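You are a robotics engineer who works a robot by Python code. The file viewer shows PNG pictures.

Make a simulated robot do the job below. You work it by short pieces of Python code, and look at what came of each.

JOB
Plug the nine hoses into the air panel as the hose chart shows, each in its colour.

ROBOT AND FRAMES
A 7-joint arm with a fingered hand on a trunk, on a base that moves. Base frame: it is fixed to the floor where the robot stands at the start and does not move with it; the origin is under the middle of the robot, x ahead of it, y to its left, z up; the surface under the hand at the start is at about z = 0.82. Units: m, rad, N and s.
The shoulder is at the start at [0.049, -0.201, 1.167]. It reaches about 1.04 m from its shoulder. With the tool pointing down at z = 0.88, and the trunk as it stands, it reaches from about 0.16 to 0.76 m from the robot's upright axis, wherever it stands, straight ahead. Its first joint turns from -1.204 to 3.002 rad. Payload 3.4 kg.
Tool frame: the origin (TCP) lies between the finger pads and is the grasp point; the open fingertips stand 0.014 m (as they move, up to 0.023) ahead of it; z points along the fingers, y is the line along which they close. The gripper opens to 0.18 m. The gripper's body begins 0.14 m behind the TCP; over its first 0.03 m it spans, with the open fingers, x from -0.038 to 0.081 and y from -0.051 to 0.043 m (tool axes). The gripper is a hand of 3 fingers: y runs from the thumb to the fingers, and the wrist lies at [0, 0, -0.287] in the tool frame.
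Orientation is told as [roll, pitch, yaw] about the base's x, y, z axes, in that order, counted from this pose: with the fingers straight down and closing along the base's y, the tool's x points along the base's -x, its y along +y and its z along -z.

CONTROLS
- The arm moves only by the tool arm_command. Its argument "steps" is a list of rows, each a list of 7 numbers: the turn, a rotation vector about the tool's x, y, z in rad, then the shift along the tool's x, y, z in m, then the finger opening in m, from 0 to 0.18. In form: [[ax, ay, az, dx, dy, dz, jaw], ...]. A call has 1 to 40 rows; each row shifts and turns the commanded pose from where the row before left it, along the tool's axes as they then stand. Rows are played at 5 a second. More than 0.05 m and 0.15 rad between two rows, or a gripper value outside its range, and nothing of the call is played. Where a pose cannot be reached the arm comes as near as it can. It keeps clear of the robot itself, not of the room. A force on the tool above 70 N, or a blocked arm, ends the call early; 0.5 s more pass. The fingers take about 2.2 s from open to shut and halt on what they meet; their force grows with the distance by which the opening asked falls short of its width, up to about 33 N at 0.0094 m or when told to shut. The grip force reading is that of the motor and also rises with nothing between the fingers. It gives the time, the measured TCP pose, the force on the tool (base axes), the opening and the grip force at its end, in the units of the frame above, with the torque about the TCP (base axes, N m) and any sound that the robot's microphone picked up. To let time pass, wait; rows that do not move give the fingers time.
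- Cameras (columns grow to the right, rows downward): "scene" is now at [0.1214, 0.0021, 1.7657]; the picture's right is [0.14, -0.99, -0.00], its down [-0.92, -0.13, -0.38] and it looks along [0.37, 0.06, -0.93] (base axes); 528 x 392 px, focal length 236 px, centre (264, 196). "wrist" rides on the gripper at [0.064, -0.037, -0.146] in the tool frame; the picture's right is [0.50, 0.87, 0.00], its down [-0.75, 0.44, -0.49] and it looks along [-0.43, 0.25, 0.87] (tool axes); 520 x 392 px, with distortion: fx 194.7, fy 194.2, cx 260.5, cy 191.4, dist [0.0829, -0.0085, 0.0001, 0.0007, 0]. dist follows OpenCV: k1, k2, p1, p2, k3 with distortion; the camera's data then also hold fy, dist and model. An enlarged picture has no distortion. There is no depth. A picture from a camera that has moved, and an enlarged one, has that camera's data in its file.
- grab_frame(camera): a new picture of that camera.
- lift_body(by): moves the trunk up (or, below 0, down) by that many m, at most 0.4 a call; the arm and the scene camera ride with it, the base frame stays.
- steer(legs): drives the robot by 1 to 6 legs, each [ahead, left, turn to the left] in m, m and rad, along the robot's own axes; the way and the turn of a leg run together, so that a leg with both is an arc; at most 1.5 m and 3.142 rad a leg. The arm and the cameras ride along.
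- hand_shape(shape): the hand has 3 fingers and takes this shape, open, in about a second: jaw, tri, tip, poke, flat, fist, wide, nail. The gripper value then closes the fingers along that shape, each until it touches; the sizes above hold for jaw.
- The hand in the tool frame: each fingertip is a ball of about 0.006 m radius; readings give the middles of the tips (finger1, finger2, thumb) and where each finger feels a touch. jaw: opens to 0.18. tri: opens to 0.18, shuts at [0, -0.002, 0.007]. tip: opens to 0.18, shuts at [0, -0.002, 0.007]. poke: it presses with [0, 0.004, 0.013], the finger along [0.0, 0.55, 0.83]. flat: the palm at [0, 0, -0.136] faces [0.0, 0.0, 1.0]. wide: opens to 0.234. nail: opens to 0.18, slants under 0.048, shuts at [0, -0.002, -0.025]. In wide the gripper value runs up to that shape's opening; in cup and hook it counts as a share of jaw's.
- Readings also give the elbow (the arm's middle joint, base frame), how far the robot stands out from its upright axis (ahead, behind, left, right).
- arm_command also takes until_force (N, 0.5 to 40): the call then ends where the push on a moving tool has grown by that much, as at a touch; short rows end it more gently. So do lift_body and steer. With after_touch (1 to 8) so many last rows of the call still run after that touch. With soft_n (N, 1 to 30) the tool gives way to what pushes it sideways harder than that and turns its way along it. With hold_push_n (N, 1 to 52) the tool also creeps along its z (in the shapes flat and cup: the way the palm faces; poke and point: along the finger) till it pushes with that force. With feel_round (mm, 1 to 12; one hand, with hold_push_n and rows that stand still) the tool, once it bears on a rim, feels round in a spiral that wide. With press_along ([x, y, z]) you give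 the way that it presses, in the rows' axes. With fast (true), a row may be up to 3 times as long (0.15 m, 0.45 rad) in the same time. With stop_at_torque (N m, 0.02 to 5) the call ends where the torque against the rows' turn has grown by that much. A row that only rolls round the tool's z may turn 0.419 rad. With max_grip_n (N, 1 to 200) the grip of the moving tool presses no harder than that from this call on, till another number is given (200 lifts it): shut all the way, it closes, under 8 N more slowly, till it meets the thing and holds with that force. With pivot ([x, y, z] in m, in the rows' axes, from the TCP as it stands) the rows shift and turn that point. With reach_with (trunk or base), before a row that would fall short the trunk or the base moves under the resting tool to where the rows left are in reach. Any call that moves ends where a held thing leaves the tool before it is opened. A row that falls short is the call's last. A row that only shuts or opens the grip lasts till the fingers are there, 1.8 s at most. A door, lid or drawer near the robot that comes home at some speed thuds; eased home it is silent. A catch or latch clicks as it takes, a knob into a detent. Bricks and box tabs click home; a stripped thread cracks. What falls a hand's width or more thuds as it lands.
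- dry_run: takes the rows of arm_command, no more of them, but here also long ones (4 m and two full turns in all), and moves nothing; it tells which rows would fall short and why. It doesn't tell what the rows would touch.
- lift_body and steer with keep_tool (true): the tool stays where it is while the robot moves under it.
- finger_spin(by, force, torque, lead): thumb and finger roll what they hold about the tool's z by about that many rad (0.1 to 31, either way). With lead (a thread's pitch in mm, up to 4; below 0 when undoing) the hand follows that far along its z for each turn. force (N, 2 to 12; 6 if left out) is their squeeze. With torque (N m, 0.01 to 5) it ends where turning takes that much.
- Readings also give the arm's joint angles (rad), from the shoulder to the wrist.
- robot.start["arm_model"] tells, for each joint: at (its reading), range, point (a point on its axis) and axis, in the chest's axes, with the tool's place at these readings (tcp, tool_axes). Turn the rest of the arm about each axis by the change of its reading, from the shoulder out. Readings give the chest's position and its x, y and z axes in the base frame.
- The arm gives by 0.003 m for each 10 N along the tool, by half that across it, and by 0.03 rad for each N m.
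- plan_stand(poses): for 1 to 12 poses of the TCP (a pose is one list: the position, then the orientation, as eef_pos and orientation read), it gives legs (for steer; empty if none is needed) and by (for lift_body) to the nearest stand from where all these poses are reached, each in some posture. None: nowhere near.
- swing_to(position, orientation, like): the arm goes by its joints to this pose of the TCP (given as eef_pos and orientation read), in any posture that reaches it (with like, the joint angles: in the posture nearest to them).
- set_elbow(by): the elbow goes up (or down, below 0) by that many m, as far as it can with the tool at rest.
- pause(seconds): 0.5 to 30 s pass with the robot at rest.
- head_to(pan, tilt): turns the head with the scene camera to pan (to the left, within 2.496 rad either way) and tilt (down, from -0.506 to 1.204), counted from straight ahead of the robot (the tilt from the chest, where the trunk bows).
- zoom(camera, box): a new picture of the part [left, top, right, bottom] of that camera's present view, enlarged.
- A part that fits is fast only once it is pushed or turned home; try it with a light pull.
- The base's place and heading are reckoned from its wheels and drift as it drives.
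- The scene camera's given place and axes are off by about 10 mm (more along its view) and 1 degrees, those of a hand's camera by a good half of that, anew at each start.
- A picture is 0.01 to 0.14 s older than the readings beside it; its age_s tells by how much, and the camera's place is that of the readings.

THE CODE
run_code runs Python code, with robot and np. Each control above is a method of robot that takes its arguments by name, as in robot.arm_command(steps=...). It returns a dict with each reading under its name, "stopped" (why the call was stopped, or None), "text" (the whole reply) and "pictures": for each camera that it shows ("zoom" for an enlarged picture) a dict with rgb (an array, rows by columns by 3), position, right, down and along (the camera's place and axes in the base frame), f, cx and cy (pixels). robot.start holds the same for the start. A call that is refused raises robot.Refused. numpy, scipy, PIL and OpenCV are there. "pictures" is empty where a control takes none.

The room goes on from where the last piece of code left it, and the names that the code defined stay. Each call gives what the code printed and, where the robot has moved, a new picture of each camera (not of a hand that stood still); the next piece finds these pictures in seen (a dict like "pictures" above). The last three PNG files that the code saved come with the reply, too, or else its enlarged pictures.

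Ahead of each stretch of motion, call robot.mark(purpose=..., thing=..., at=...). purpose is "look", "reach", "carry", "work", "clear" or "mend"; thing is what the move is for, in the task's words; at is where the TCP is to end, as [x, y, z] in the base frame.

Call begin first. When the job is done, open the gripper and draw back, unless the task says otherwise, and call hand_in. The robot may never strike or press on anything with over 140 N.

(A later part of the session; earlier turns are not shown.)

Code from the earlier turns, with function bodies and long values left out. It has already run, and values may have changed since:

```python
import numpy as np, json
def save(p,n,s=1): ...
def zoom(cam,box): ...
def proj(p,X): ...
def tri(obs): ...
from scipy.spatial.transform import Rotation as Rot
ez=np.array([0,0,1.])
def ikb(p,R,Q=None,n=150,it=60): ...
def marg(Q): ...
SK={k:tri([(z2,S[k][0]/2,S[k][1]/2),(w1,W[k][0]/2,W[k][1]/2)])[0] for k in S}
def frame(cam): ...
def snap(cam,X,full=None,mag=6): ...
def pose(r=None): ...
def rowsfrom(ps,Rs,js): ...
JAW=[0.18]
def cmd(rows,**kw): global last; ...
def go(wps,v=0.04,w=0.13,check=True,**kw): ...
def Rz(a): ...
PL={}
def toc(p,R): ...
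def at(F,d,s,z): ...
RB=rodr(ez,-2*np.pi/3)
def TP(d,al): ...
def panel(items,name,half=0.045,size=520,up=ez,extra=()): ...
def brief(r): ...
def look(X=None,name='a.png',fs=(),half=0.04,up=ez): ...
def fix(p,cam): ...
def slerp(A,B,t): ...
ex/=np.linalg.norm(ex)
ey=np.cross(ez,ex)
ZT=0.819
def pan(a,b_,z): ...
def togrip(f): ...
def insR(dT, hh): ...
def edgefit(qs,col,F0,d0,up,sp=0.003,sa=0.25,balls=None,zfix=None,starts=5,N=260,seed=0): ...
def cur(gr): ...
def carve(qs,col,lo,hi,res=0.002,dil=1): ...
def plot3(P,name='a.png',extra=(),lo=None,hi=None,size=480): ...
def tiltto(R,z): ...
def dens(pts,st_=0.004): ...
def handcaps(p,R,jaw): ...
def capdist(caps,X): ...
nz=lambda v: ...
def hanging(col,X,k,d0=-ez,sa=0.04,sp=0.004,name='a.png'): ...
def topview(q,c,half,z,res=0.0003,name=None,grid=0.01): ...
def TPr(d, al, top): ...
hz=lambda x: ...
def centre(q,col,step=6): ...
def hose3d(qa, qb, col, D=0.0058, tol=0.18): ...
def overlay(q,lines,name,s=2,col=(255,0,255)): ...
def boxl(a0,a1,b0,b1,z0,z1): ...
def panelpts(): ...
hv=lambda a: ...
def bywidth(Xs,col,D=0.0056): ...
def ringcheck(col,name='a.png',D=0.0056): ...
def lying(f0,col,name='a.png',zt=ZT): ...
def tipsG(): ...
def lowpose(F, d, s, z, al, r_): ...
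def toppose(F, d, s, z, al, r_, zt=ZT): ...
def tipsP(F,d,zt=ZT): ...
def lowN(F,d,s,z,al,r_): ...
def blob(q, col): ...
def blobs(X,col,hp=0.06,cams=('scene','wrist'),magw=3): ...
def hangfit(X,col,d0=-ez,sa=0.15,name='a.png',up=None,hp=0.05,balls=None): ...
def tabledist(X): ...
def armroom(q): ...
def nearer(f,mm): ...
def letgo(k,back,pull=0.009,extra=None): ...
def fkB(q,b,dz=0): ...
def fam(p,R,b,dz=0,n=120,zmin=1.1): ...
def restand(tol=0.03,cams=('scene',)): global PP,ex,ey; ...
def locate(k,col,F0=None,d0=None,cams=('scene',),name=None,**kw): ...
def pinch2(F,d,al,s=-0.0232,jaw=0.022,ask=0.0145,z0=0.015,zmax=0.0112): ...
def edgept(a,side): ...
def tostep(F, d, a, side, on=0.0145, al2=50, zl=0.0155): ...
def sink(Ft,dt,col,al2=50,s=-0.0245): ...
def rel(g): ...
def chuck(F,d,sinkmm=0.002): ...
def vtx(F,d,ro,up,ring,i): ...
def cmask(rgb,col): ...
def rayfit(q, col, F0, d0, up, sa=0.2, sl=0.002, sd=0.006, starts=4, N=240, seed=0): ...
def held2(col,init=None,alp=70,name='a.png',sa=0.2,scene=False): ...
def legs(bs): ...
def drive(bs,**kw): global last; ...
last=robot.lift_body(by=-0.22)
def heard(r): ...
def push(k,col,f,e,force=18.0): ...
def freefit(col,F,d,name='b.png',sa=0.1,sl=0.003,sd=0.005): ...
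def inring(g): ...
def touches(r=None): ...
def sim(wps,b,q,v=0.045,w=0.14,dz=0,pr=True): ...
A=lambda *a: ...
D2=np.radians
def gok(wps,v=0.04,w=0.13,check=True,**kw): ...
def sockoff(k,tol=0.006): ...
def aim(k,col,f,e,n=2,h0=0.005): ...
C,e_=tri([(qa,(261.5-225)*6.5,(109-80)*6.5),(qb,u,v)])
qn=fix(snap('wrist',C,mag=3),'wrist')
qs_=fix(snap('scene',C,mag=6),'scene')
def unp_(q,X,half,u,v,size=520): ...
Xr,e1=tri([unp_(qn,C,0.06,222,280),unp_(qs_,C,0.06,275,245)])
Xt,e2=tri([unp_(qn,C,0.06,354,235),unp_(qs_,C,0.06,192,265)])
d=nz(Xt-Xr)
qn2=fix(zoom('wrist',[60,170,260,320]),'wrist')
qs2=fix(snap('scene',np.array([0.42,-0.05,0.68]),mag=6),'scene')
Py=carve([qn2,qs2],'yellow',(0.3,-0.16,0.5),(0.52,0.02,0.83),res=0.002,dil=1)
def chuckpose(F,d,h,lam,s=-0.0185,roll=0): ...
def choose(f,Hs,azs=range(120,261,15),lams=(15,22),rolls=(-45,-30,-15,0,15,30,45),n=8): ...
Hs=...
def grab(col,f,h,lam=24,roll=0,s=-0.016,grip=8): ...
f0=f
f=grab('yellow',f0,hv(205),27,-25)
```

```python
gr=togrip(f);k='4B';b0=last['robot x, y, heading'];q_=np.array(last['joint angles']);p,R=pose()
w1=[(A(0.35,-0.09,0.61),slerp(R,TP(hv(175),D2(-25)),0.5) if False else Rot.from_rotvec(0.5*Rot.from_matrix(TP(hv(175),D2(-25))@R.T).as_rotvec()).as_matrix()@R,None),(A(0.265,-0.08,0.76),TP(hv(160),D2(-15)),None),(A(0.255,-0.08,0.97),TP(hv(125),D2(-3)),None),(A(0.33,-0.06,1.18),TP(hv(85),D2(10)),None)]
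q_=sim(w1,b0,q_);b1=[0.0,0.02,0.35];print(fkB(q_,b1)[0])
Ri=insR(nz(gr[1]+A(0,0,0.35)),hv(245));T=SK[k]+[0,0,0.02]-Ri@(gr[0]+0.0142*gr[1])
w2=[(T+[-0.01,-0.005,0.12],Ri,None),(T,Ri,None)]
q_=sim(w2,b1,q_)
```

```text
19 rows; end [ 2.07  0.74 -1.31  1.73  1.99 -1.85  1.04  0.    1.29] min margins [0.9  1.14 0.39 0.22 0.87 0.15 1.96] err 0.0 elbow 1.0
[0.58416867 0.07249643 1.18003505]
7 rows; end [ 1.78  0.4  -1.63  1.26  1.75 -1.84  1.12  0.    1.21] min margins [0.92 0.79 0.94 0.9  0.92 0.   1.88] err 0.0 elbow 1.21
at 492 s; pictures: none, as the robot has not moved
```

```python
robot.mark(purpose='carry',thing='yellow hose plug to 4B',at=T.tolist())
r=gok(w1,0.045,0.14)
drive([[0.02,0.02,0.35]])
f=held2('yellow',init=cur(gr),name=None);gr=togrip(f)
Ri=insR(gr[1],hv(245));T=SK[k]+[0,0,0.02]-Ri@(gr[0]+0.0142*gr[1]);p,R=pose()
r=gok([(T+[-0.01,-0.005,0.12],Rot.from_rotvec(0.6*Rot.from_matrix(Ri@R.T).as_rotvec()).as_matrix()@R,None),(T,Ri,None)],0.04,0.14);brief(r)
f=held2('yellow',init=cur(gr),scene=True,name='b.png');e=sockoff(k,0.015);print('tip off mm',((f[0]+0.0142*f[1]-SK[k]-e)*1000).round(1))
save(snap('scene',np.array([0.6,0.03,0.9]),mag=3),'a.png',2)
```

```text
went 19 rows; err mm [-1.8 -1.8 -1.7] deg [-0.   0.1 -0.3] F [0.8, 0.1, 0.1] stop None q [2.112, 0.749, -1.351, 1.749, 2.016, -1.831, 1.044]
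base [0.0185, 0.0198, 0.352] None tcp [0.6016, 0.0699, 1.1786] g 8.5 0.0127
scores [20.7, 20.7, 20.6, 19.9] ang [0.  0.1 0.2 0.8] k 0.971 | tilt 27.0 G: F [ 0.4 -1.6 21.7] alpha 73.0 side -0.9 ball dist [12.3 10.3  9.3] ball s [-12.9 -16.5 -16.6]
went 7 rows; err mm [-2.2  0.9  2.3] deg [ 0.2 -0.   0.2] F [0.5, 0.1, -0.9] stop None q [1.873, 0.386, -1.756, 1.372, 1.812, -1.803, 1.237]
  p [0.6712, 0.1028, 0.9379] F [0.5, 0.1, -0.9] T [-0.02, 0.03, 0.01] w 0.0122 g 8.1
  tipsG [[-0.8, -9.4, 6.4], [11.2, 6.0, 7.8], [-8.6, 4.6, 6.1]]
  touchG [[0.1, -5.8, 7.6], [8.0, 4.3, 7.2], [-5.7, 4.8, 6.4]]
scores [18.8, 18.8, 18.8, 18.7] ang [0.  0.1 0.1 0.2] k 0.961 | tilt 9.4 G: F [ 1.5  0.6 23.4] alpha 81.0 side -5.5 ball dist [13.1  8.6 11.8] ball s [-15.  -17.1 -16.7]

socket offset mm [ 2.7 -1.2  0. ] ['4A', '3B', '3A'] [1 1 1]
tip off mm [-6.8 -2.1 21.4]
at 508 s; pictures: scene, wrist, b.png, a.png
```

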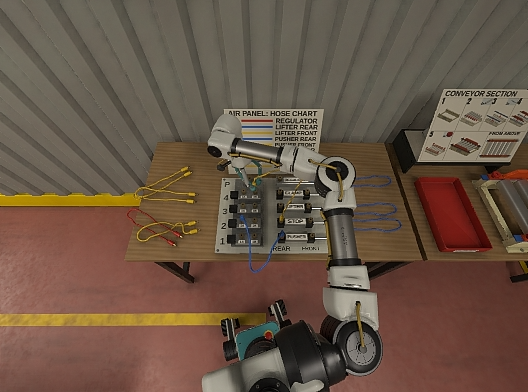

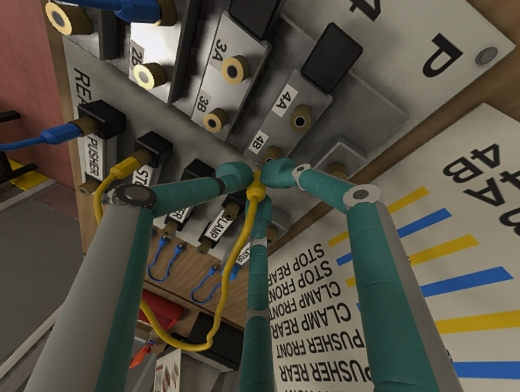

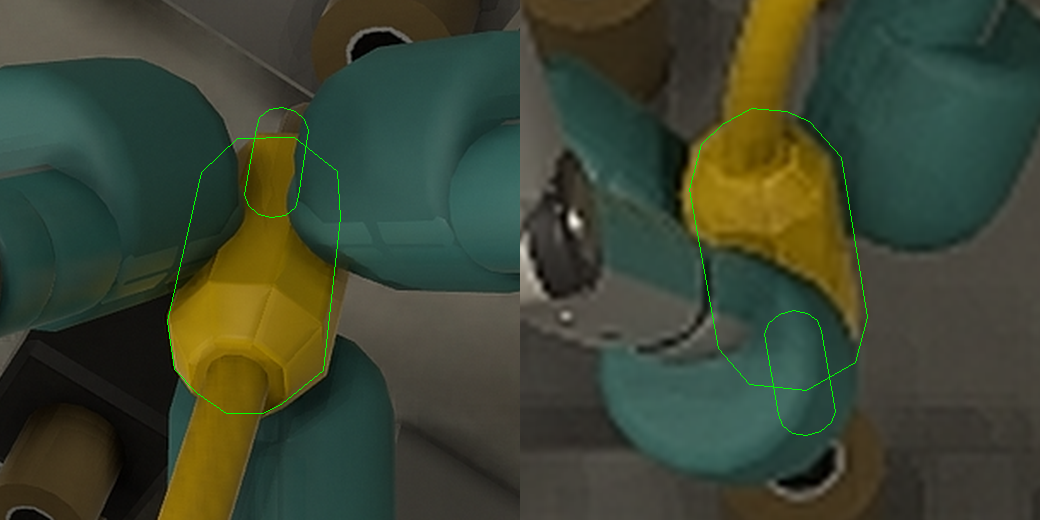

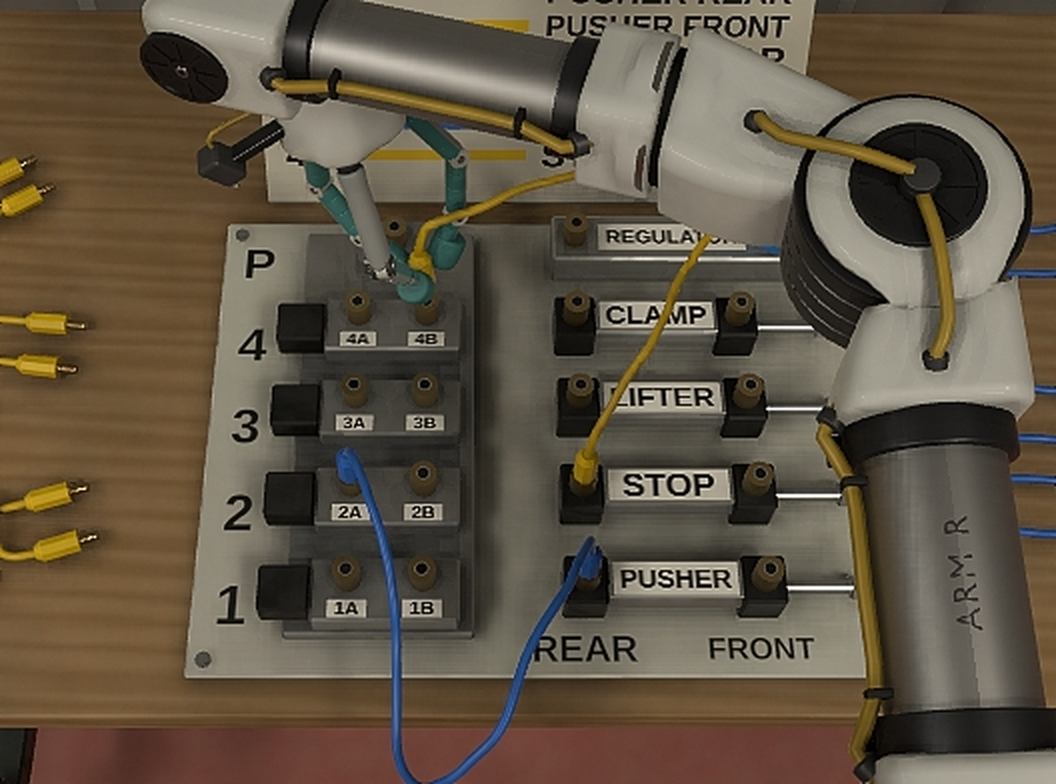

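```python
def push(k,col,f,e,force=19.0):
    p,R=pose();top=f[0]-0.018*f[1];lat=np.clip(0.5*(SK[k]+e-top)*[1,1,0],-0.0015,0.0015);dz=f[0][2]-SK[k][2];dz=min(max(dz,0.008),0.013)
    r=go([(p+lat-[0,0,0.002],R,None),(p+lat-[0,0,dz+0.011],R,None)],v=0.002,until_force=force,check=False);brief(r)
    print('went down mm',round((p-pose()[0])[2]*1000,1),'of',round(dz*1000,1));return bool(heard(r))
robot.mark(purpose='work',thing='yellow hose plug into 4B',at=(SK[k]+[0,0,0.022]).tolist())
f,off,e=aim(k,'yellow',f,e)
if off[2]<-0.003 and np.linalg.norm(off[:2])<0.003: ok=push(k,'yellow',f,e)
```

```text
went 2 rows; err mm [ 0.6 -0.8 -3.1] deg [-0.4  0.   0. ] F [0.3, 0.4, -0.2] stop None q [1.871, 0.506, -1.759, 1.6, 1.695, -1.649, 1.353]
scores [25.8, 25.8, 25.8, 25.7] ang [0.  0.  0.1 0.1] k 0.968 | tilt 1.0 G: F [ 1.6 -0.5 22.3] alpha 82.2 side -4.8 ball dist [11.6  9.5 11.8] ball s [-14.2 -17.1 -15.8]

socket offset mm [ 3.2 -1.4  0. ] ['4A', '3B', '3A', 'CR'] [1 1 1 1]
tip off mm [0.6 0.5 3.2] [[-0.0008, -0.0094], [0.0115, 0.0059], [-0.0086, 0.0046]]
went 7 rows; err mm [-0.1 -1.6  4.7] deg [ 0. -0. -0.] F [-0.8, 0.7, -1.1] stop stopped in row 7: the force on the tool changed by as much as was asked; the commanded pose now lies on the row's line, as far along as the tool got q [1.857, 0.522, -1.754, 1.609, 1.688, -1.634, 1.349]
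  p [0.6732, 0.0979, 0.9124] F [-0.8, 0.7, -1.1] T [0.04, 0.02, -0.01] w 0.0134 g 7.5
  tipsG [[-0.7, -10.1, 5.8], [12.7, 5.6, 6.8], [-8.6, 4.6, 6.1]]
  touchG [[0.5, -5.9, 6.4], [8.7, 4.0, 7.2], [-5.0, 4.1, 5.9]]
  > stopped in row 7: the force on the tool changed by as much as was asked; the commanded pose now lies on the row's line, as far along as the tool got
scores [25.5, 25.2, 25.2, 25.1] ang [0.  0.  0.1 0.2] k 0.972 | tilt 2.6 G: F [ 0.8 -0.9 22.3] alpha 82.6 side -7.4 ball dist [11.7 10.7 11.9] ball s [-14.8 -17.6 -15.4]
tip off mm [-1.2 -0.7 -4.1]
went 11 rows; err mm [2.1 1.8 9.3] deg [0.  0.3 0.1] F [-2.3, -0.3, 15.1] stop None q [1.834, 0.518, -1.759, 1.606, 1.663, -1.618, 1.353]
  p [0.6752, 0.1003, 0.9006] F [-2.3, -0.3, 15.1] T [-0.03, 0.04, 0.01] w 0.015 g 8.0
  tipsG [[-0.3, -8.7, 4.9], [12.2, 7.0, 6.8], [-9.9, 5.4, 6.2]]
  touchG [[-0.6, -4.7, 6.1], [9.1, 4.8, 6.4], [-6.9, 4.1, 5.9]]
  > heard: snap
went down mm 11.8 of 10.1
at 517 s; pictures: scene, wrist, b.png, a.png
```

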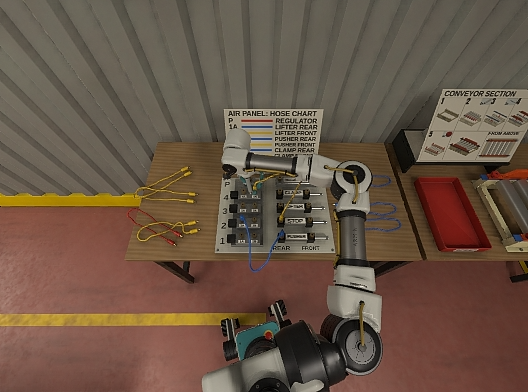

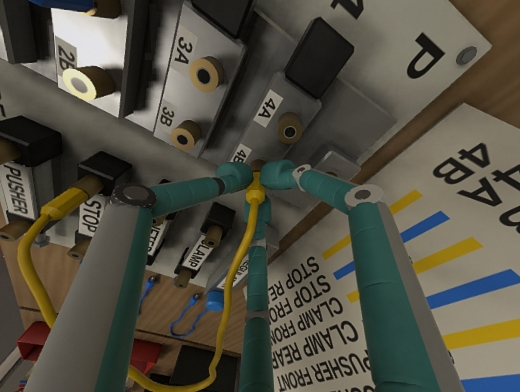

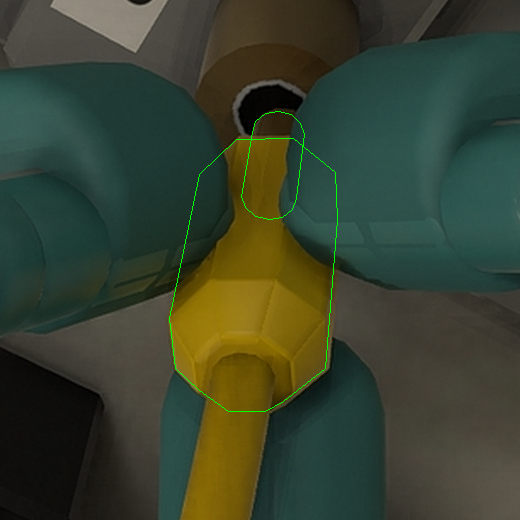

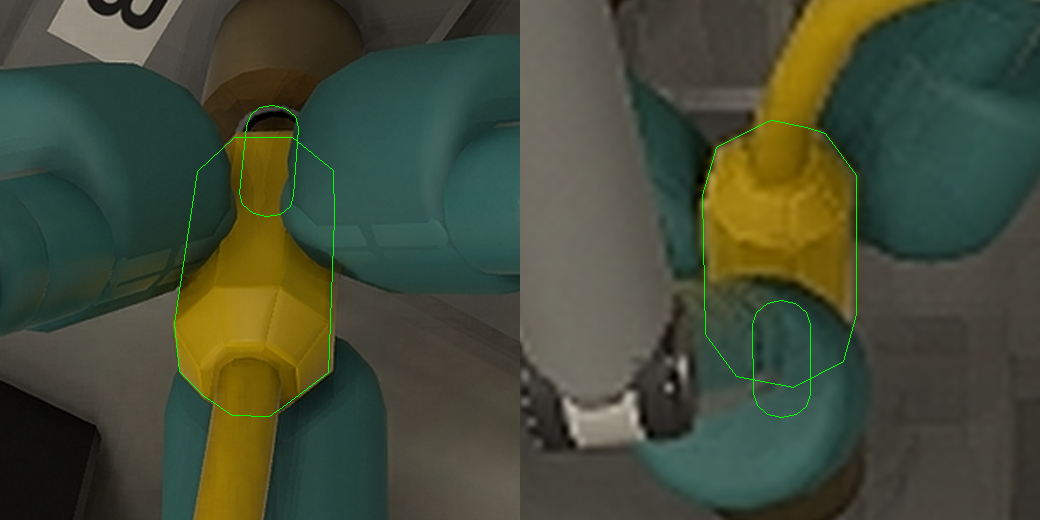

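```python
r=letgo('4B',0.035*hv(80),pull=0.014,extra=[(A(0.64,0.24,1.02),TP(hv(120),D2(-5)),0.04),(A(0.58,0.28,1.02),TP(hv(185),D2(0)),0.03)]);PP=panelpts()
restand(cams=('wrist','scene'),tol=0.012)
robot.mark(purpose='reach',thing='yellow hose plug',at=PL['Y1b'][0].tolist())
drive([[-0.02,0.44,0.1]])
save(snap('scene',np.array([0.58,0.0,0.88]),mag=3.2),'a.png',2); save(frame('wrist'),'b.png',2)
```

```text
pull: F [-1.3, 1.1, -3.0] rose mm 2.1 ['mean force: [-2.19, 0.55, -1.51]']
went 20 rows; err mm [-1.   2.2 -2.4] deg [ 0.2 -0.  -0.4] F [-0.1, 0.1, -0.5] stop None q [1.869, 0.216, -1.468, 1.487, 1.751, -1.737, -0.541]
wrist P [ 2.3 -1.7] 0.88 | wrist 4A [ 2.4 -1.4] 0.82 | wrist 3A [ 2.3 -1.3] 0.8 | scene P [ 3.2 -1.7] 0.87 | scene 4A [ 3.1 -1.5] 0.84 | scene 3A [ 3.1 -1.4] 0.79 | scene 3B [ 3.  -1.5] 0.81 | scene 2B [ 3.  -1.4] 0.81 | scene 1A [ 3.1 -1.2] 0.79 | scene 1B [ 3.  -1.3] 0.78 | scene CR [ 2.9 -1.6] 0.82 | scene LR [ 2.9 -1.5] 0.79 | 
rms mm 0.049 max 0.23 cal [[ 2.2 -4.1  6.4  6.6  3.7  4.1]
 [-0.4  1.1  3.1 -4.1 10.6 -5.9]] sd wrist [0.4 0.4 0.7 0.5 0.6 0.8] stands [[ 4.5 -1.  -5.8]
 [ 3.8  1.7 -1.4]
 [ 3.5  1.8 -1.5]
 [ 3.7  1.7 -1.7]
 [ 4.5  0.4 -3.5]
 [-0.7 -1.6 -4.9]
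 [-4.4  1.9 -0.9]
 [-2.2  1.3  1.8]] sd sock [0.42 0.5  0.72]
panel shift mm [ 2.3 -1.4] deg -0.09 12
base [-0.0198, 0.4461, 0.097] None tcp [0.5886, 0.5617, 1.0194] g 0.1 0.0281
at 526 s; pictures: scene, wrist, a.png, b.png
```

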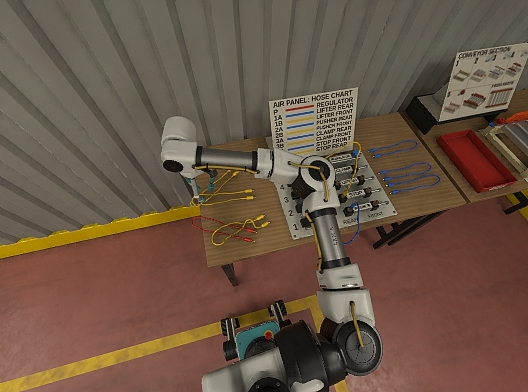

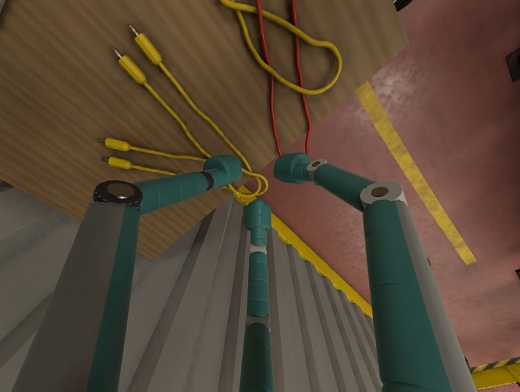

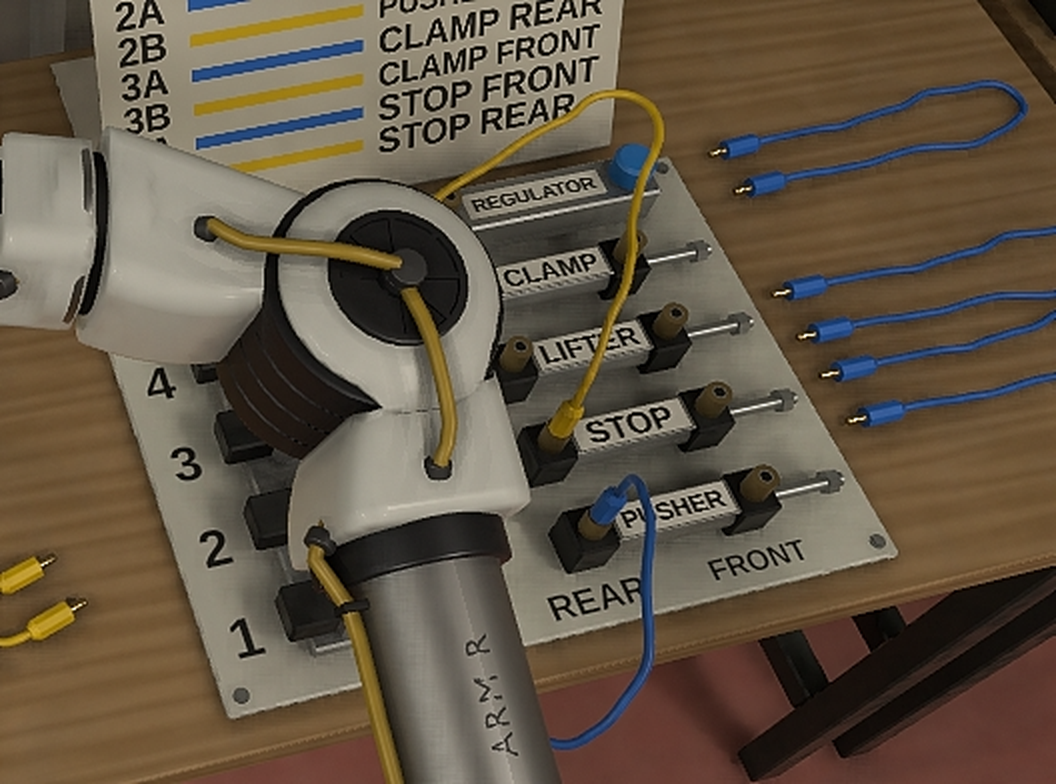

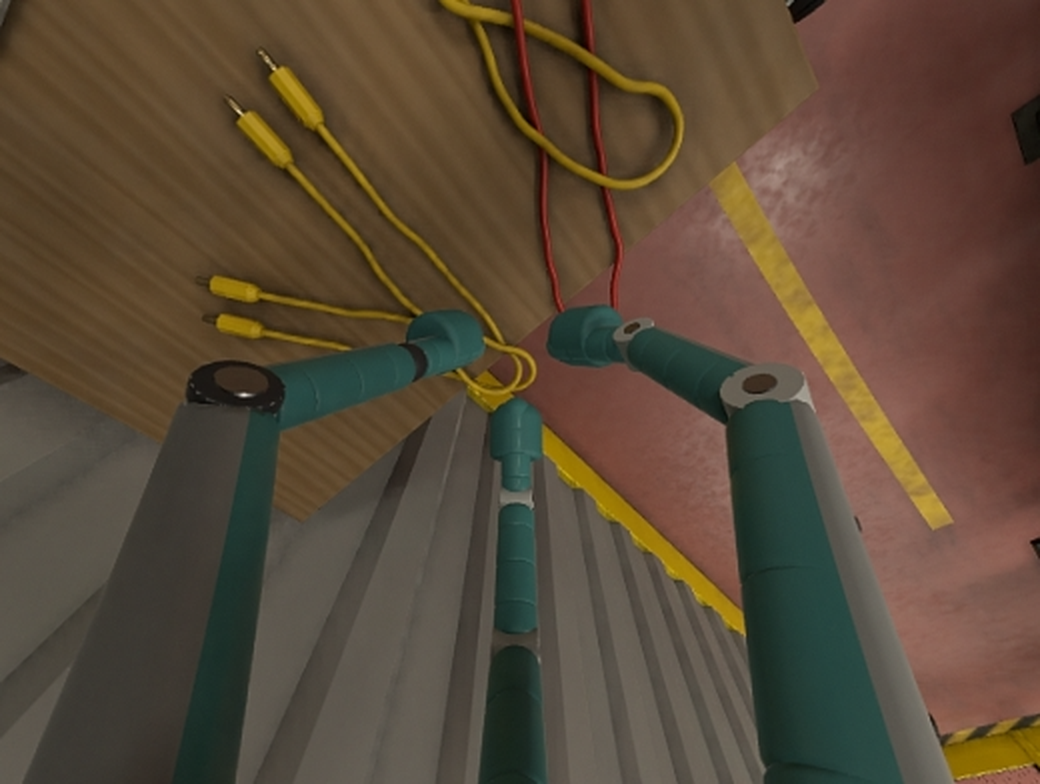

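```python
restand(tol=0.02)
save(zoom('wrist',[215,0,355,105]),'a.png',2);q=fix(snap('scene',np.array([0.51,0.44,0.83]),mag=6),'scene');save(q,'b.png',2)
for k_ in ('Y1a','Y1b','Ra','Rb'): locate(k_,'yellow' if k_[0]=='Y' else 'red')
```

```text
scene LR [-2.1  0.6] 0.79 | scene LF [-2.7  0.4] 0.77 | 
rms mm 0.049 max 0.23 cal [[ 2.2 -4.1  6.4  6.6  3.7  4.1]
 [-0.3  1.2  3.1 -4.1 10.5 -5.9]] sd wrist [0.4 0.4 0.7 0.5 0.5 0.8] stands [[ 6.4 -1.6 -0.6]
 [ 5.8  1.1  3.9]
 [ 5.5  1.1  3.7]
 [ 5.6  1.   3.6]
 [ 6.4 -0.2  1.8]
 [ 1.3 -2.2  0.3]
 [-2.5  1.2  4.3]
 [-0.3  0.7  7. ]
 [ 1.9 -0.6  5.3]] sd sock [1.41 1.28 0.72]
panel shift mm [-1.8  0.7] deg -0.3 2
Y1a [0.4976 0.3305 0.8268] dir -69.5 pitch 0.0 rms 0.41 moved [0.3 0.3 0. ]
Y1b [0.5338 0.3438 0.8268] dir -70.5 pitch 0.0 rms 0.37 moved [0.6 0.1 0. ]
Ra [0.4341 0.4152 0.8268] dir -115.7 pitch 0.0 rms 0.15 moved [0.6 0.7 0. ]
Rb [0.4712 0.3969 0.8268] dir -117.4 pitch 0.0 rms 0.12 moved [ 0.1 -0.1  0. ]
at 526 s; pictures: a.png, b.png
```

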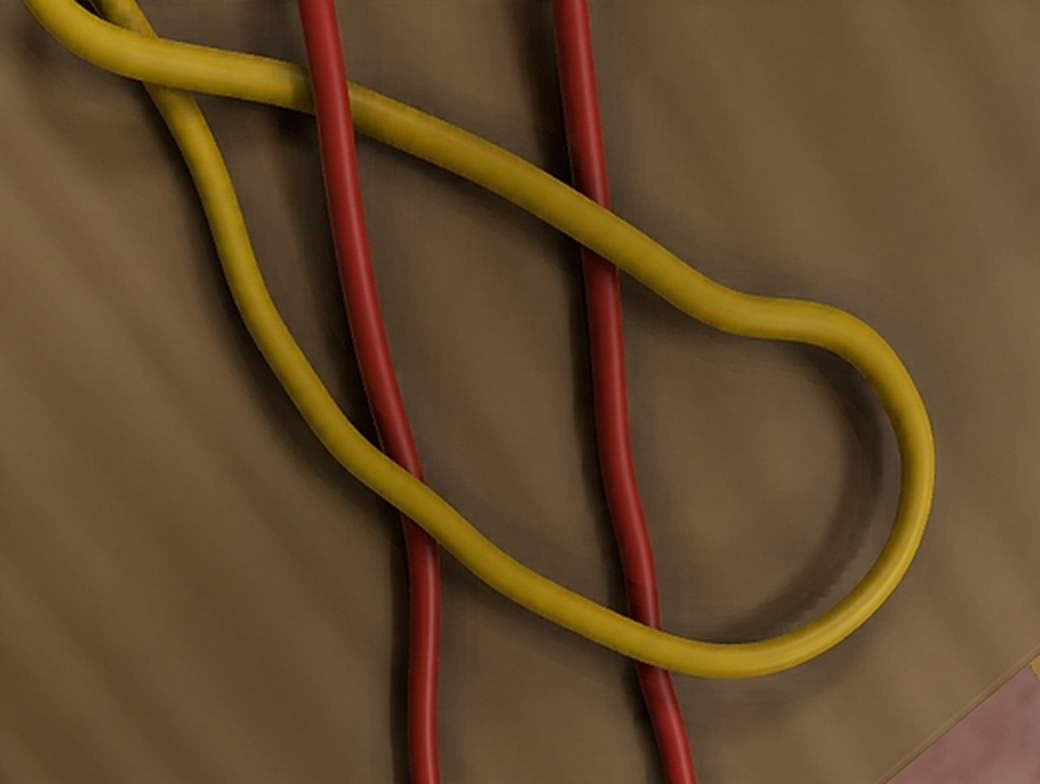

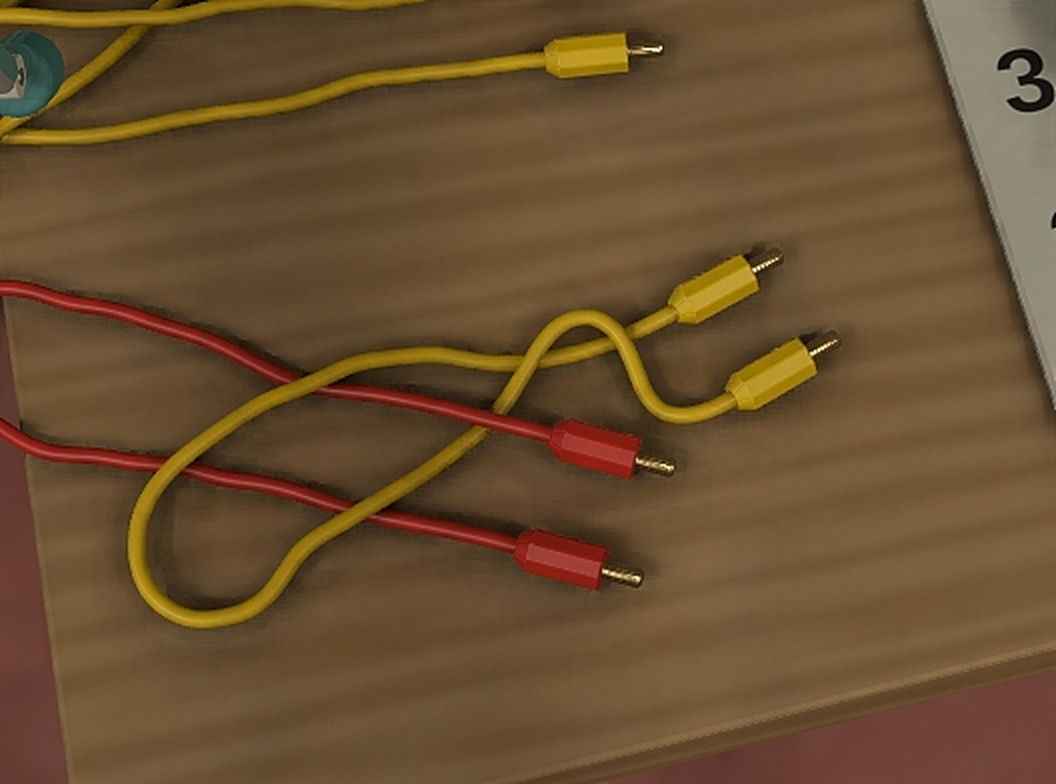

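```python
def approach(kp,col,al,via):
    F,d=PL[kp][:2];T,Rp=lowpose(F,d,-0.0245,0.024,al,0.017)
    robot.mark(purpose='reach',thing=col+' hose plug',at=(T-[0,0,0.015]).tolist())
    r=gok(via+[(T+[0,0,0.04]-0.015*d,Rp,0.022),(T,Rp,0.022,0.015)],0.04,0.14);print(r['elbow'])
    f=locate(kp,col,cams=('wrist',),name='b.png');print(tipsP(f[0],f[1]));return f
p,R=pose()
f=approach('Y1b','yellow',39,[(A(0.56,0.47,0.97),TP(hv(230),D2(18)),0.025)])
```

```text
went 19 rows; err mm [ 0.5 -4.4 -1.1] deg [-0.1  0.1 -0.2] F [0.3, -0.8, -0.3] stop None q [1.991, 0.258, -2.135, 2.025, 1.555, -1.689, -2.227]
[0.4225, 0.2115, 1.2596]
Y1b [0.533  0.3436 0.8268] dir -69.8 pitch 0.0 rms 0.16 moved [-0.9 -0.3  0. ]
[[  0.3   0.4  38.8]
 [-21.2 -16.3  21.7]
 [-19.9  16.7  21.9]]
at 531 s; pictures: scene, wrist, b.png
```

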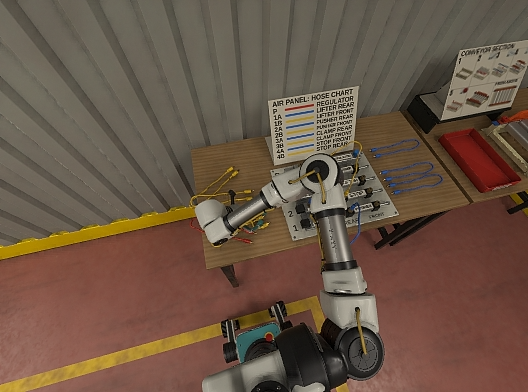

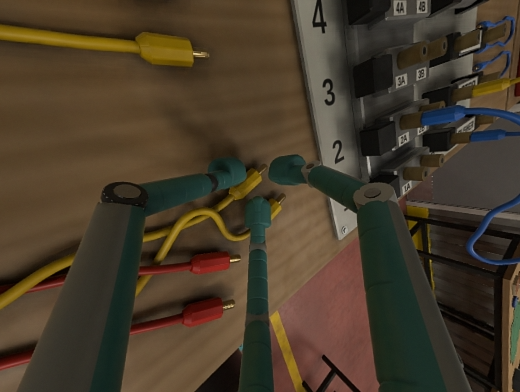

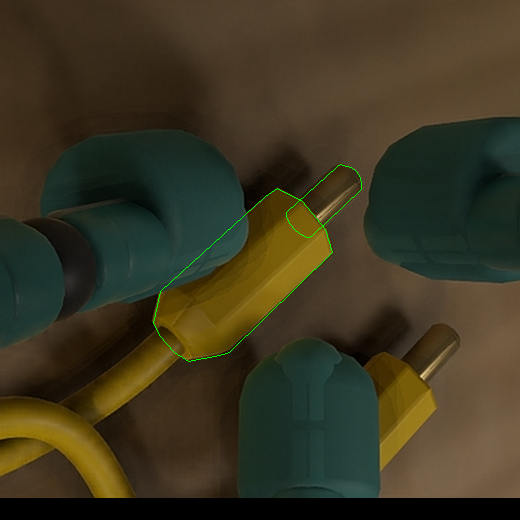

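```python
ZPL=0.8355
def edgept(a,side): return pan(a,0.3875 if side>0 else -0.0985,ZPL)
def tostep(F,d,a,side,on=0.0155,al2=51,over=0.013):
    p,R=pose();t=tipsP(F,d)*0.001;m=t[1:].mean(0);mT=(np.array(last['fingertips'][1])+last['fingertips'][2])/2
    dt=-side*ey;Ft=edgept(a,side)+on*dt;R2=TP(dt,np.radians(al2));lt=np.cross(ez,dt)
    T=at(Ft,dt,m[0],ZT+0.0175)+m[1]*lt-R2@mT
    robot.mark(purpose='carry',thing='hose plug onto the plate edge, to grip it all round',at=T.tolist())
    r=gok([(p+[0,0,0.013],R,None),(T+[0,0,0.010]-0.012*dt,R2,None),(T+[0,0,0.009]+over*dt,R2,None),(T+[0,0,0.004],R2,None,0.008)],v=0.014,w=0.08,check=False);brief(r)
    if touches()<2: raise RuntimeError('lost')
    return Ft,dt,m[0]
def onstep(col,Ft,dt,F0=None,d0=None,name='a.png'):
    F0=Ft if F0 is None else F0;d0=dt if d0 is None else d0
    g=freefit(col,F0,d0,name=None,sa=0.12,sl=0.004,sd=0.004);c=fix(frame('wrist'),'wrist')['position']
    # depth: the plug's axis over the plate's edge is at ZPL
    Xe=g[0]-0.012*g[1];kk=(ZPL-c[2])/(Xe[2]-c[2]);kk=1+0.6*(kk-1);g=(c+kk*(g[0]-c),g[1],g[2]);l=np.cross(ez,dt)
    print('plug along, left, up mm',(np.array([(g[0]-Ft)@dt,(g[0]-Ft)@l,g[0][2]-Ft[2]])*1000).round(1),'yaw',np.degrees(np.arcsin(g[1]@l)).round(1),'pitch',np.degrees(np.arcsin(g[1][2])).round(1))
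    look(g[0]-0.01*dt,fs=[g],half=0.035,name=name);return g
def sink(Ft,dt,s0,col,al2=51,s=-0.0248):
    p,R=pose();t=tipsP(Ft,dt)*0.001;lat=np.cross(ez,dt)*t[1:,1].mean();dl=(t[1:,0].mean()-s0);print('along error mm',round(dl*1000,1))
    Ta=p+[0,0,0.0168-t[1:,2].mean()]-np.clip(dl,-0.003,0.003)*dt
    Tb,R2=lowpose(Ft+lat,dt,s,0.0125,al2,0.0182);Tc,_=lowpose(Ft+lat,dt,s,0.004,al2,0.0182)
    robot.mark(purpose='reach',thing=col+' hose plug, all round',at=Tc.tolist())
    r=cmd(rowsfrom([p,Ta,Ta,(Ta+Tb)/2,Tb],[R,R2,R2,R2,R2],[0,JAW[0],JAW[0],0.0245,0.0245]))
    r=go([(Tc,R2,None)],v=0.002,until_force=4.0,check=False);brief(r)
    g=onstep(col,Ft+lat,dt);print(tipsP(g[0],nz(g[1]*[1,1,0])));return g
F,d=f[:2]
if pinch2(F,d,41,s=-0.0243) and touches()>=2:
    Ft,dt,s0=tostep(F,d,0.098,1);g=sink(Ft,dt,s0,'yellow')
```

```text
went 1 rows; err mm [ 0.5 -0.3  0.3] deg [-0.1 -0.2  0.3] F [-0.5, -0.3, 0.4] stop None q [1.955, 0.215, -2.161, 2.0, 1.536, -1.695, -2.208]
went 6 rows; err mm [0.1 1.1 5.3] deg [-0.2 -0.1  0.4] F [-0.9, -0.3, 2.4] stop stopped in row 6: the force on the tool changed by as much as was asked; the commanded pose now lies on the row's line, as far along as the tool got q [1.944, 0.215, -2.166, 1.995, 1.525, -1.689, -2.204]
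  p [0.5253, 0.3658, 0.8392] F [-0.9, -0.3, 2.4] T [0.03, 0.02, 0.03] w 0.0218 g 0.1
  tipsG [[-0.5, -17.4, 7.5], [15.4, 8.7, 6.8], [-14.8, 8.3, 6.1]]
  touchG [None, None, [-12.9, 12.1, 13.9]]
  > stopped in row 6: the force on the tool changed by as much as was asked; the commanded pose now lies on the row's line, as far along as the tool got
[[ -5.4   0.8  25.9]
 [-25.7 -14.9   9.4]
 [-25.7  15.3  10.1]]
  p [0.5258, 0.3646, 0.8373] F [-0.2, 0.5, 1.4] T [0.0, 0.03, -0.01] w 0.0201 g 3.3
  tipsG [[-0.2, -11.5, 4.0], [11.8, 7.5, 5.5], [-13.1, 7.5, 6.9]]
  > mean force: [0.07, 0.33, 1.22]
  touchG [[2.5, -11.5, 11.5], [8.3, 7.8, 7.5], [-7.9, 6.4, 6.2]]
[[-10.9   0.6  22.8]
 [-24.3 -11.3   9.3]
 [-23.4  13.6   8.1]]
went 12 rows; err mm [ 0.3 -1.9  2. ] deg [ 0.5  0.2 -0.4] F [1.2, 0.2, 0.2] stop None q [1.916, 0.286, -2.267, 1.812, 1.585, -1.813, -2.194]
  p [0.5599, 0.255, 0.8522] F [1.2, 0.2, 0.2] T [0.0, -0.01, -0.01] w 0.0196 g 3.4
  tipsG [[-0.6, -9.8, 6.4], [13.8, 6.6, 6.0], [-13.1, 7.5, 6.9]]
  touchG [None, [8.3, 7.7, 7.2], [-7.4, 6.4, 5.8]]
along error mm 2.5
went 5 rows; err mm [-0.7  1.1  5.5] deg [-0.1 -0.3  0. ] F [-0.7, 1.7, 2.1] stop stopped in row 5: the force on the tool changed by as much as was asked; the commanded pose now lies on the row's line, as far along as the tool got q [1.937, 0.274, -2.279, 1.808, 1.609, -1.789, -2.194]
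  p [0.5587, 0.2586, 0.84] F [-0.7, 1.7, 2.1] T [0.01, 0.05, 0.0] w 0.0243 g 0.1
  tipsG [[1.0, -13.9, 5.7], [14.7, 8.3, 6.4], [-15.0, 8.3, 7.5]]
  touchG [[1.8, -11.5, 10.3], [16.4, 5.3, 12.8], [-17.2, 5.6, 13.8]]
  > stopped in row 5: the force on the tool changed by as much as was asked; the commanded pose now lies on the row's line, as far along as the tool got
scores [26.3, 26.2, 25.6] ang [0.  0.1 0.3] F [0.5599 0.234  0.8347] d [ 0.05 -1.    0.  ] moved [-0.7  1.  -0.8]
plug along, left, up mm [-1.5 -0.4 -0.3] yaw 0.3 pitch 0.2
[[-11.   -1.2  28.2]
 [-24.5 -14.9  10.6]
 [-23.5  14.7   9.8]]
at 540 s; pictures: scene, wrist, a.png
```

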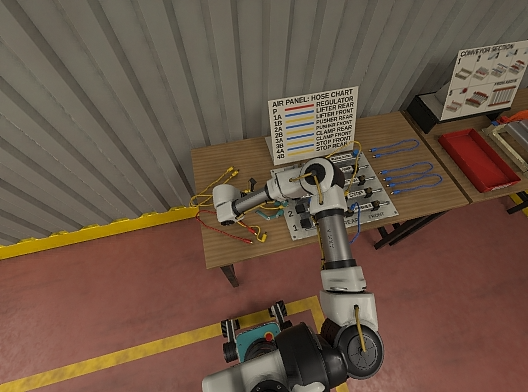

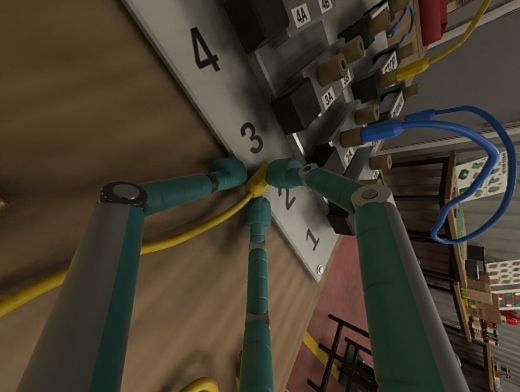

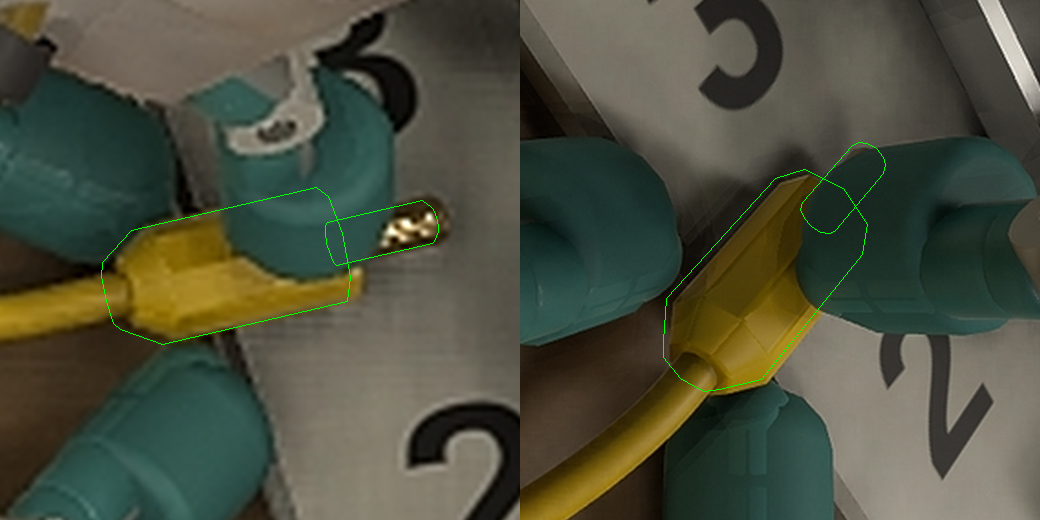

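```python
p,R=pose();dn=nz(g[1]*[1,1,0])
r=cmd(rowsfrom([p]+[p+0.001*dn]*3,[R]*4,[0,0.0,0.0,0.0]),max_grip_n=6);brief(r);print(tipsP(g[0],dn))
f=held2('yellow',init=g[:2],scene=True)
```

```text
p [0.558, 0.258, 0.8408] F [0.0, 2.4, 3.3] T [-0.04, -0.04, 0.01] w 0.0145 g 6.1
  tipsG [[0.6, -15.2, 6.9], [10.8, 5.2, 7.7], [-9.9, 5.9, 7.0]]
  > mean force: [0.46, 4.8, 2.38]
  touchG [[1.3, -13.3, 11.3], [7.4, 3.7, 7.7], [-6.6, 5.8, 7.5]]
[[ -8.7  -1.5  29.3]
 [-21.  -11.7  12.9]
 [-21.9   8.9  12.7]]
scores [25.4, 25.4, 25.4, 25.3] ang [0.  0.1 0.  0.1] k 0.979 | tilt 84.8 G: F [ -0.8 -11.8  22.3] alpha 56.1 side 0.0 ball dist [11.5 13.  10.9] ball s [-10.9 -21.6 -22.6]
at 542 s; pictures: scene, wrist, a.png
```

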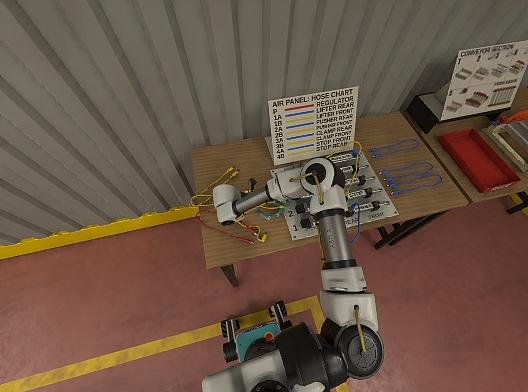

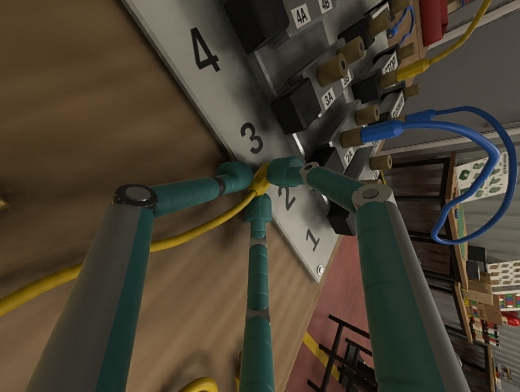

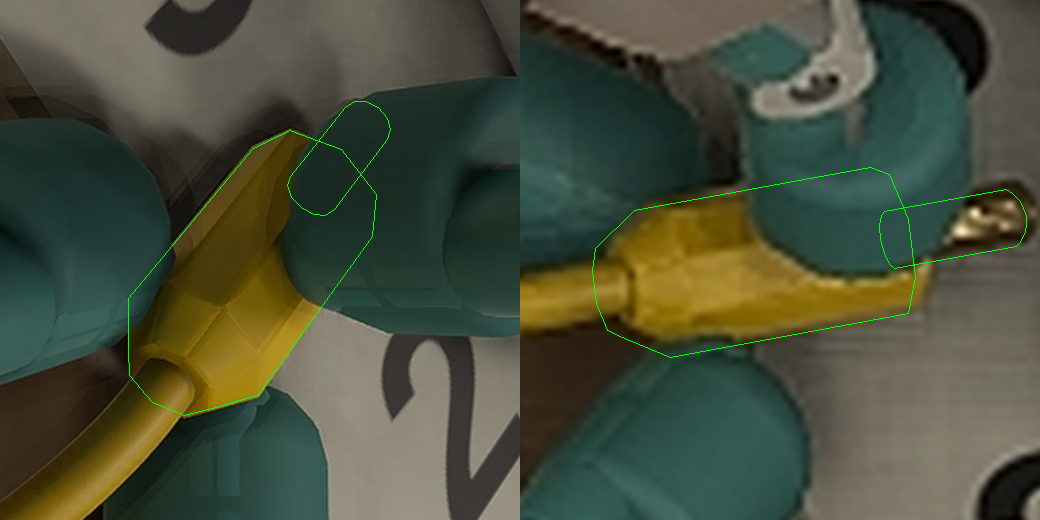

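```python
k='PF';b0=last['robot x, y, heading'];q_=np.array(last['joint angles']);p,R=pose()
w1=[(A(0.55,0.32,1.0),TP(hv(272),D2(35)),None),(A(0.53,0.33,1.18),TP(hv(255),D2(8)),None),(A(0.50,0.33,1.30),TP(hv(228),D2(0)),None)]
q_=sim(w1,b0,q_,0.035,0.12);b1=[-0.16,-0.2,0.3];p1,R1,_=fkB(q_,b1,0.17);print(p1)
w2=[(A(0.37,-0.16,1.43),TP(hv(170),D2(0)),None),(A(0.345,-0.15,1.38),TP(hv(100),D2(2)),None)]
q_=sim(w2,b1,q_,dz=0.17)
Ri=TP(hv(45),D2(-13));T=SK[k]+[0,0,0.055]
w3=[(A(0.35,-0.16,1.08),TP(hv(55),D2(-5)),None),(T+[-0.03,-0.01,0.06],Ri,None),(T,Ri,None)]
q_=sim(w3,b1,q_)
```

```text
14 rows; end [ 2.61  0.58 -1.78  1.5   2.34 -1.94 -1.85  0.    1.44] min margins [0.36 0.7  0.35 0.67 0.52 0.07 0.69] err 0.0 elbow 1.27
[ 0.3726876  -0.21025065  1.47005245]
18 rows; end [ 2.92  0.33 -2.37  1.69  2.71 -1.42  0.37  0.    1.68] min margins [0.05 0.73 0.2  0.82 0.15 0.09 1.28] err 0.0 elbow 1.61
11 rows; end [ 2.29  0.1  -2.57  1.34  2.57 -1.28  1.17  0.    1.37] min margins [0.04 0.5  0.   0.67 0.07 0.63 1.83] err 0.0 elbow 1.37
at 542 s; pictures: none, as the robot has not moved
```

```python
p,R=pose()
robot.mark(purpose='carry',thing='yellow hose, lifted clear of the table',at=[0.50,0.33,1.30])
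r=cmd(rowsfrom([p,p+[0,0.003,0.012],p+[0,0.01,0.03],p+[0,0.018,0.05]],[R]*4,[0]*4),max_grip_n=8);brief(r)
if r['stopped']: raise RuntimeError
r=gok(w1,0.035,0.12);brief(r);print(r['elbow'])
save(snap('scene',np.array([0.52,0.42,0.95]),mag=2.2),'a.png',2)
f=held2('yellow',name='b.png',alp=72)
```

```text
p [0.5609, 0.2749, 0.8893] F [0.4, 0.6, -0.7] T [-0.03, 0.05, 0.01] w 0.0137 g 5.3
  tipsG [[-0.0, -12.8, 7.1], [10.8, 5.2, 7.7], [-10.3, 4.7, 5.3]]
  touchG [[0.4, -8.4, 8.0], [8.3, 2.6, 5.9], [-6.2, 4.6, 5.6]]
went 13 rows; err mm [-1.8 -2.3  0.9] deg [-0.1 -0.1 -0.2] F [-0.6, -0.5, -0.9] stop None q [2.663, 0.564, -1.84, 1.499, 2.388, -1.918, -1.868]
  p [0.4982, 0.3277, 1.3009] F [-0.6, -0.5, -0.9] T [0.0, 0.05, 0.01] w 0.0153 g 5.9
  tipsG [[-0.2, -12.4, 6.1], [10.0, 5.0, 7.1], [-11.1, 6.0, 6.5]]
  touchG [[2.0, -8.9, 7.7], [7.2, 4.5, 5.8], [-6.4, 5.4, 5.5]]
[0.2597, 0.0886, 1.4477]
scores [22.5, 22.4, 22.4, 22.4] ang [0.  0.  0.3 0.3] k 0.97 | tilt 26.9 G: F [ 3.9 -8.7 26.5] alpha 64.5 side 8.8 ball dist [12.1 10.4 12.1] ball s [-17.3 -22.2 -26.3]
at 547 s; pictures: scene, wrist, a.png, b.png
```

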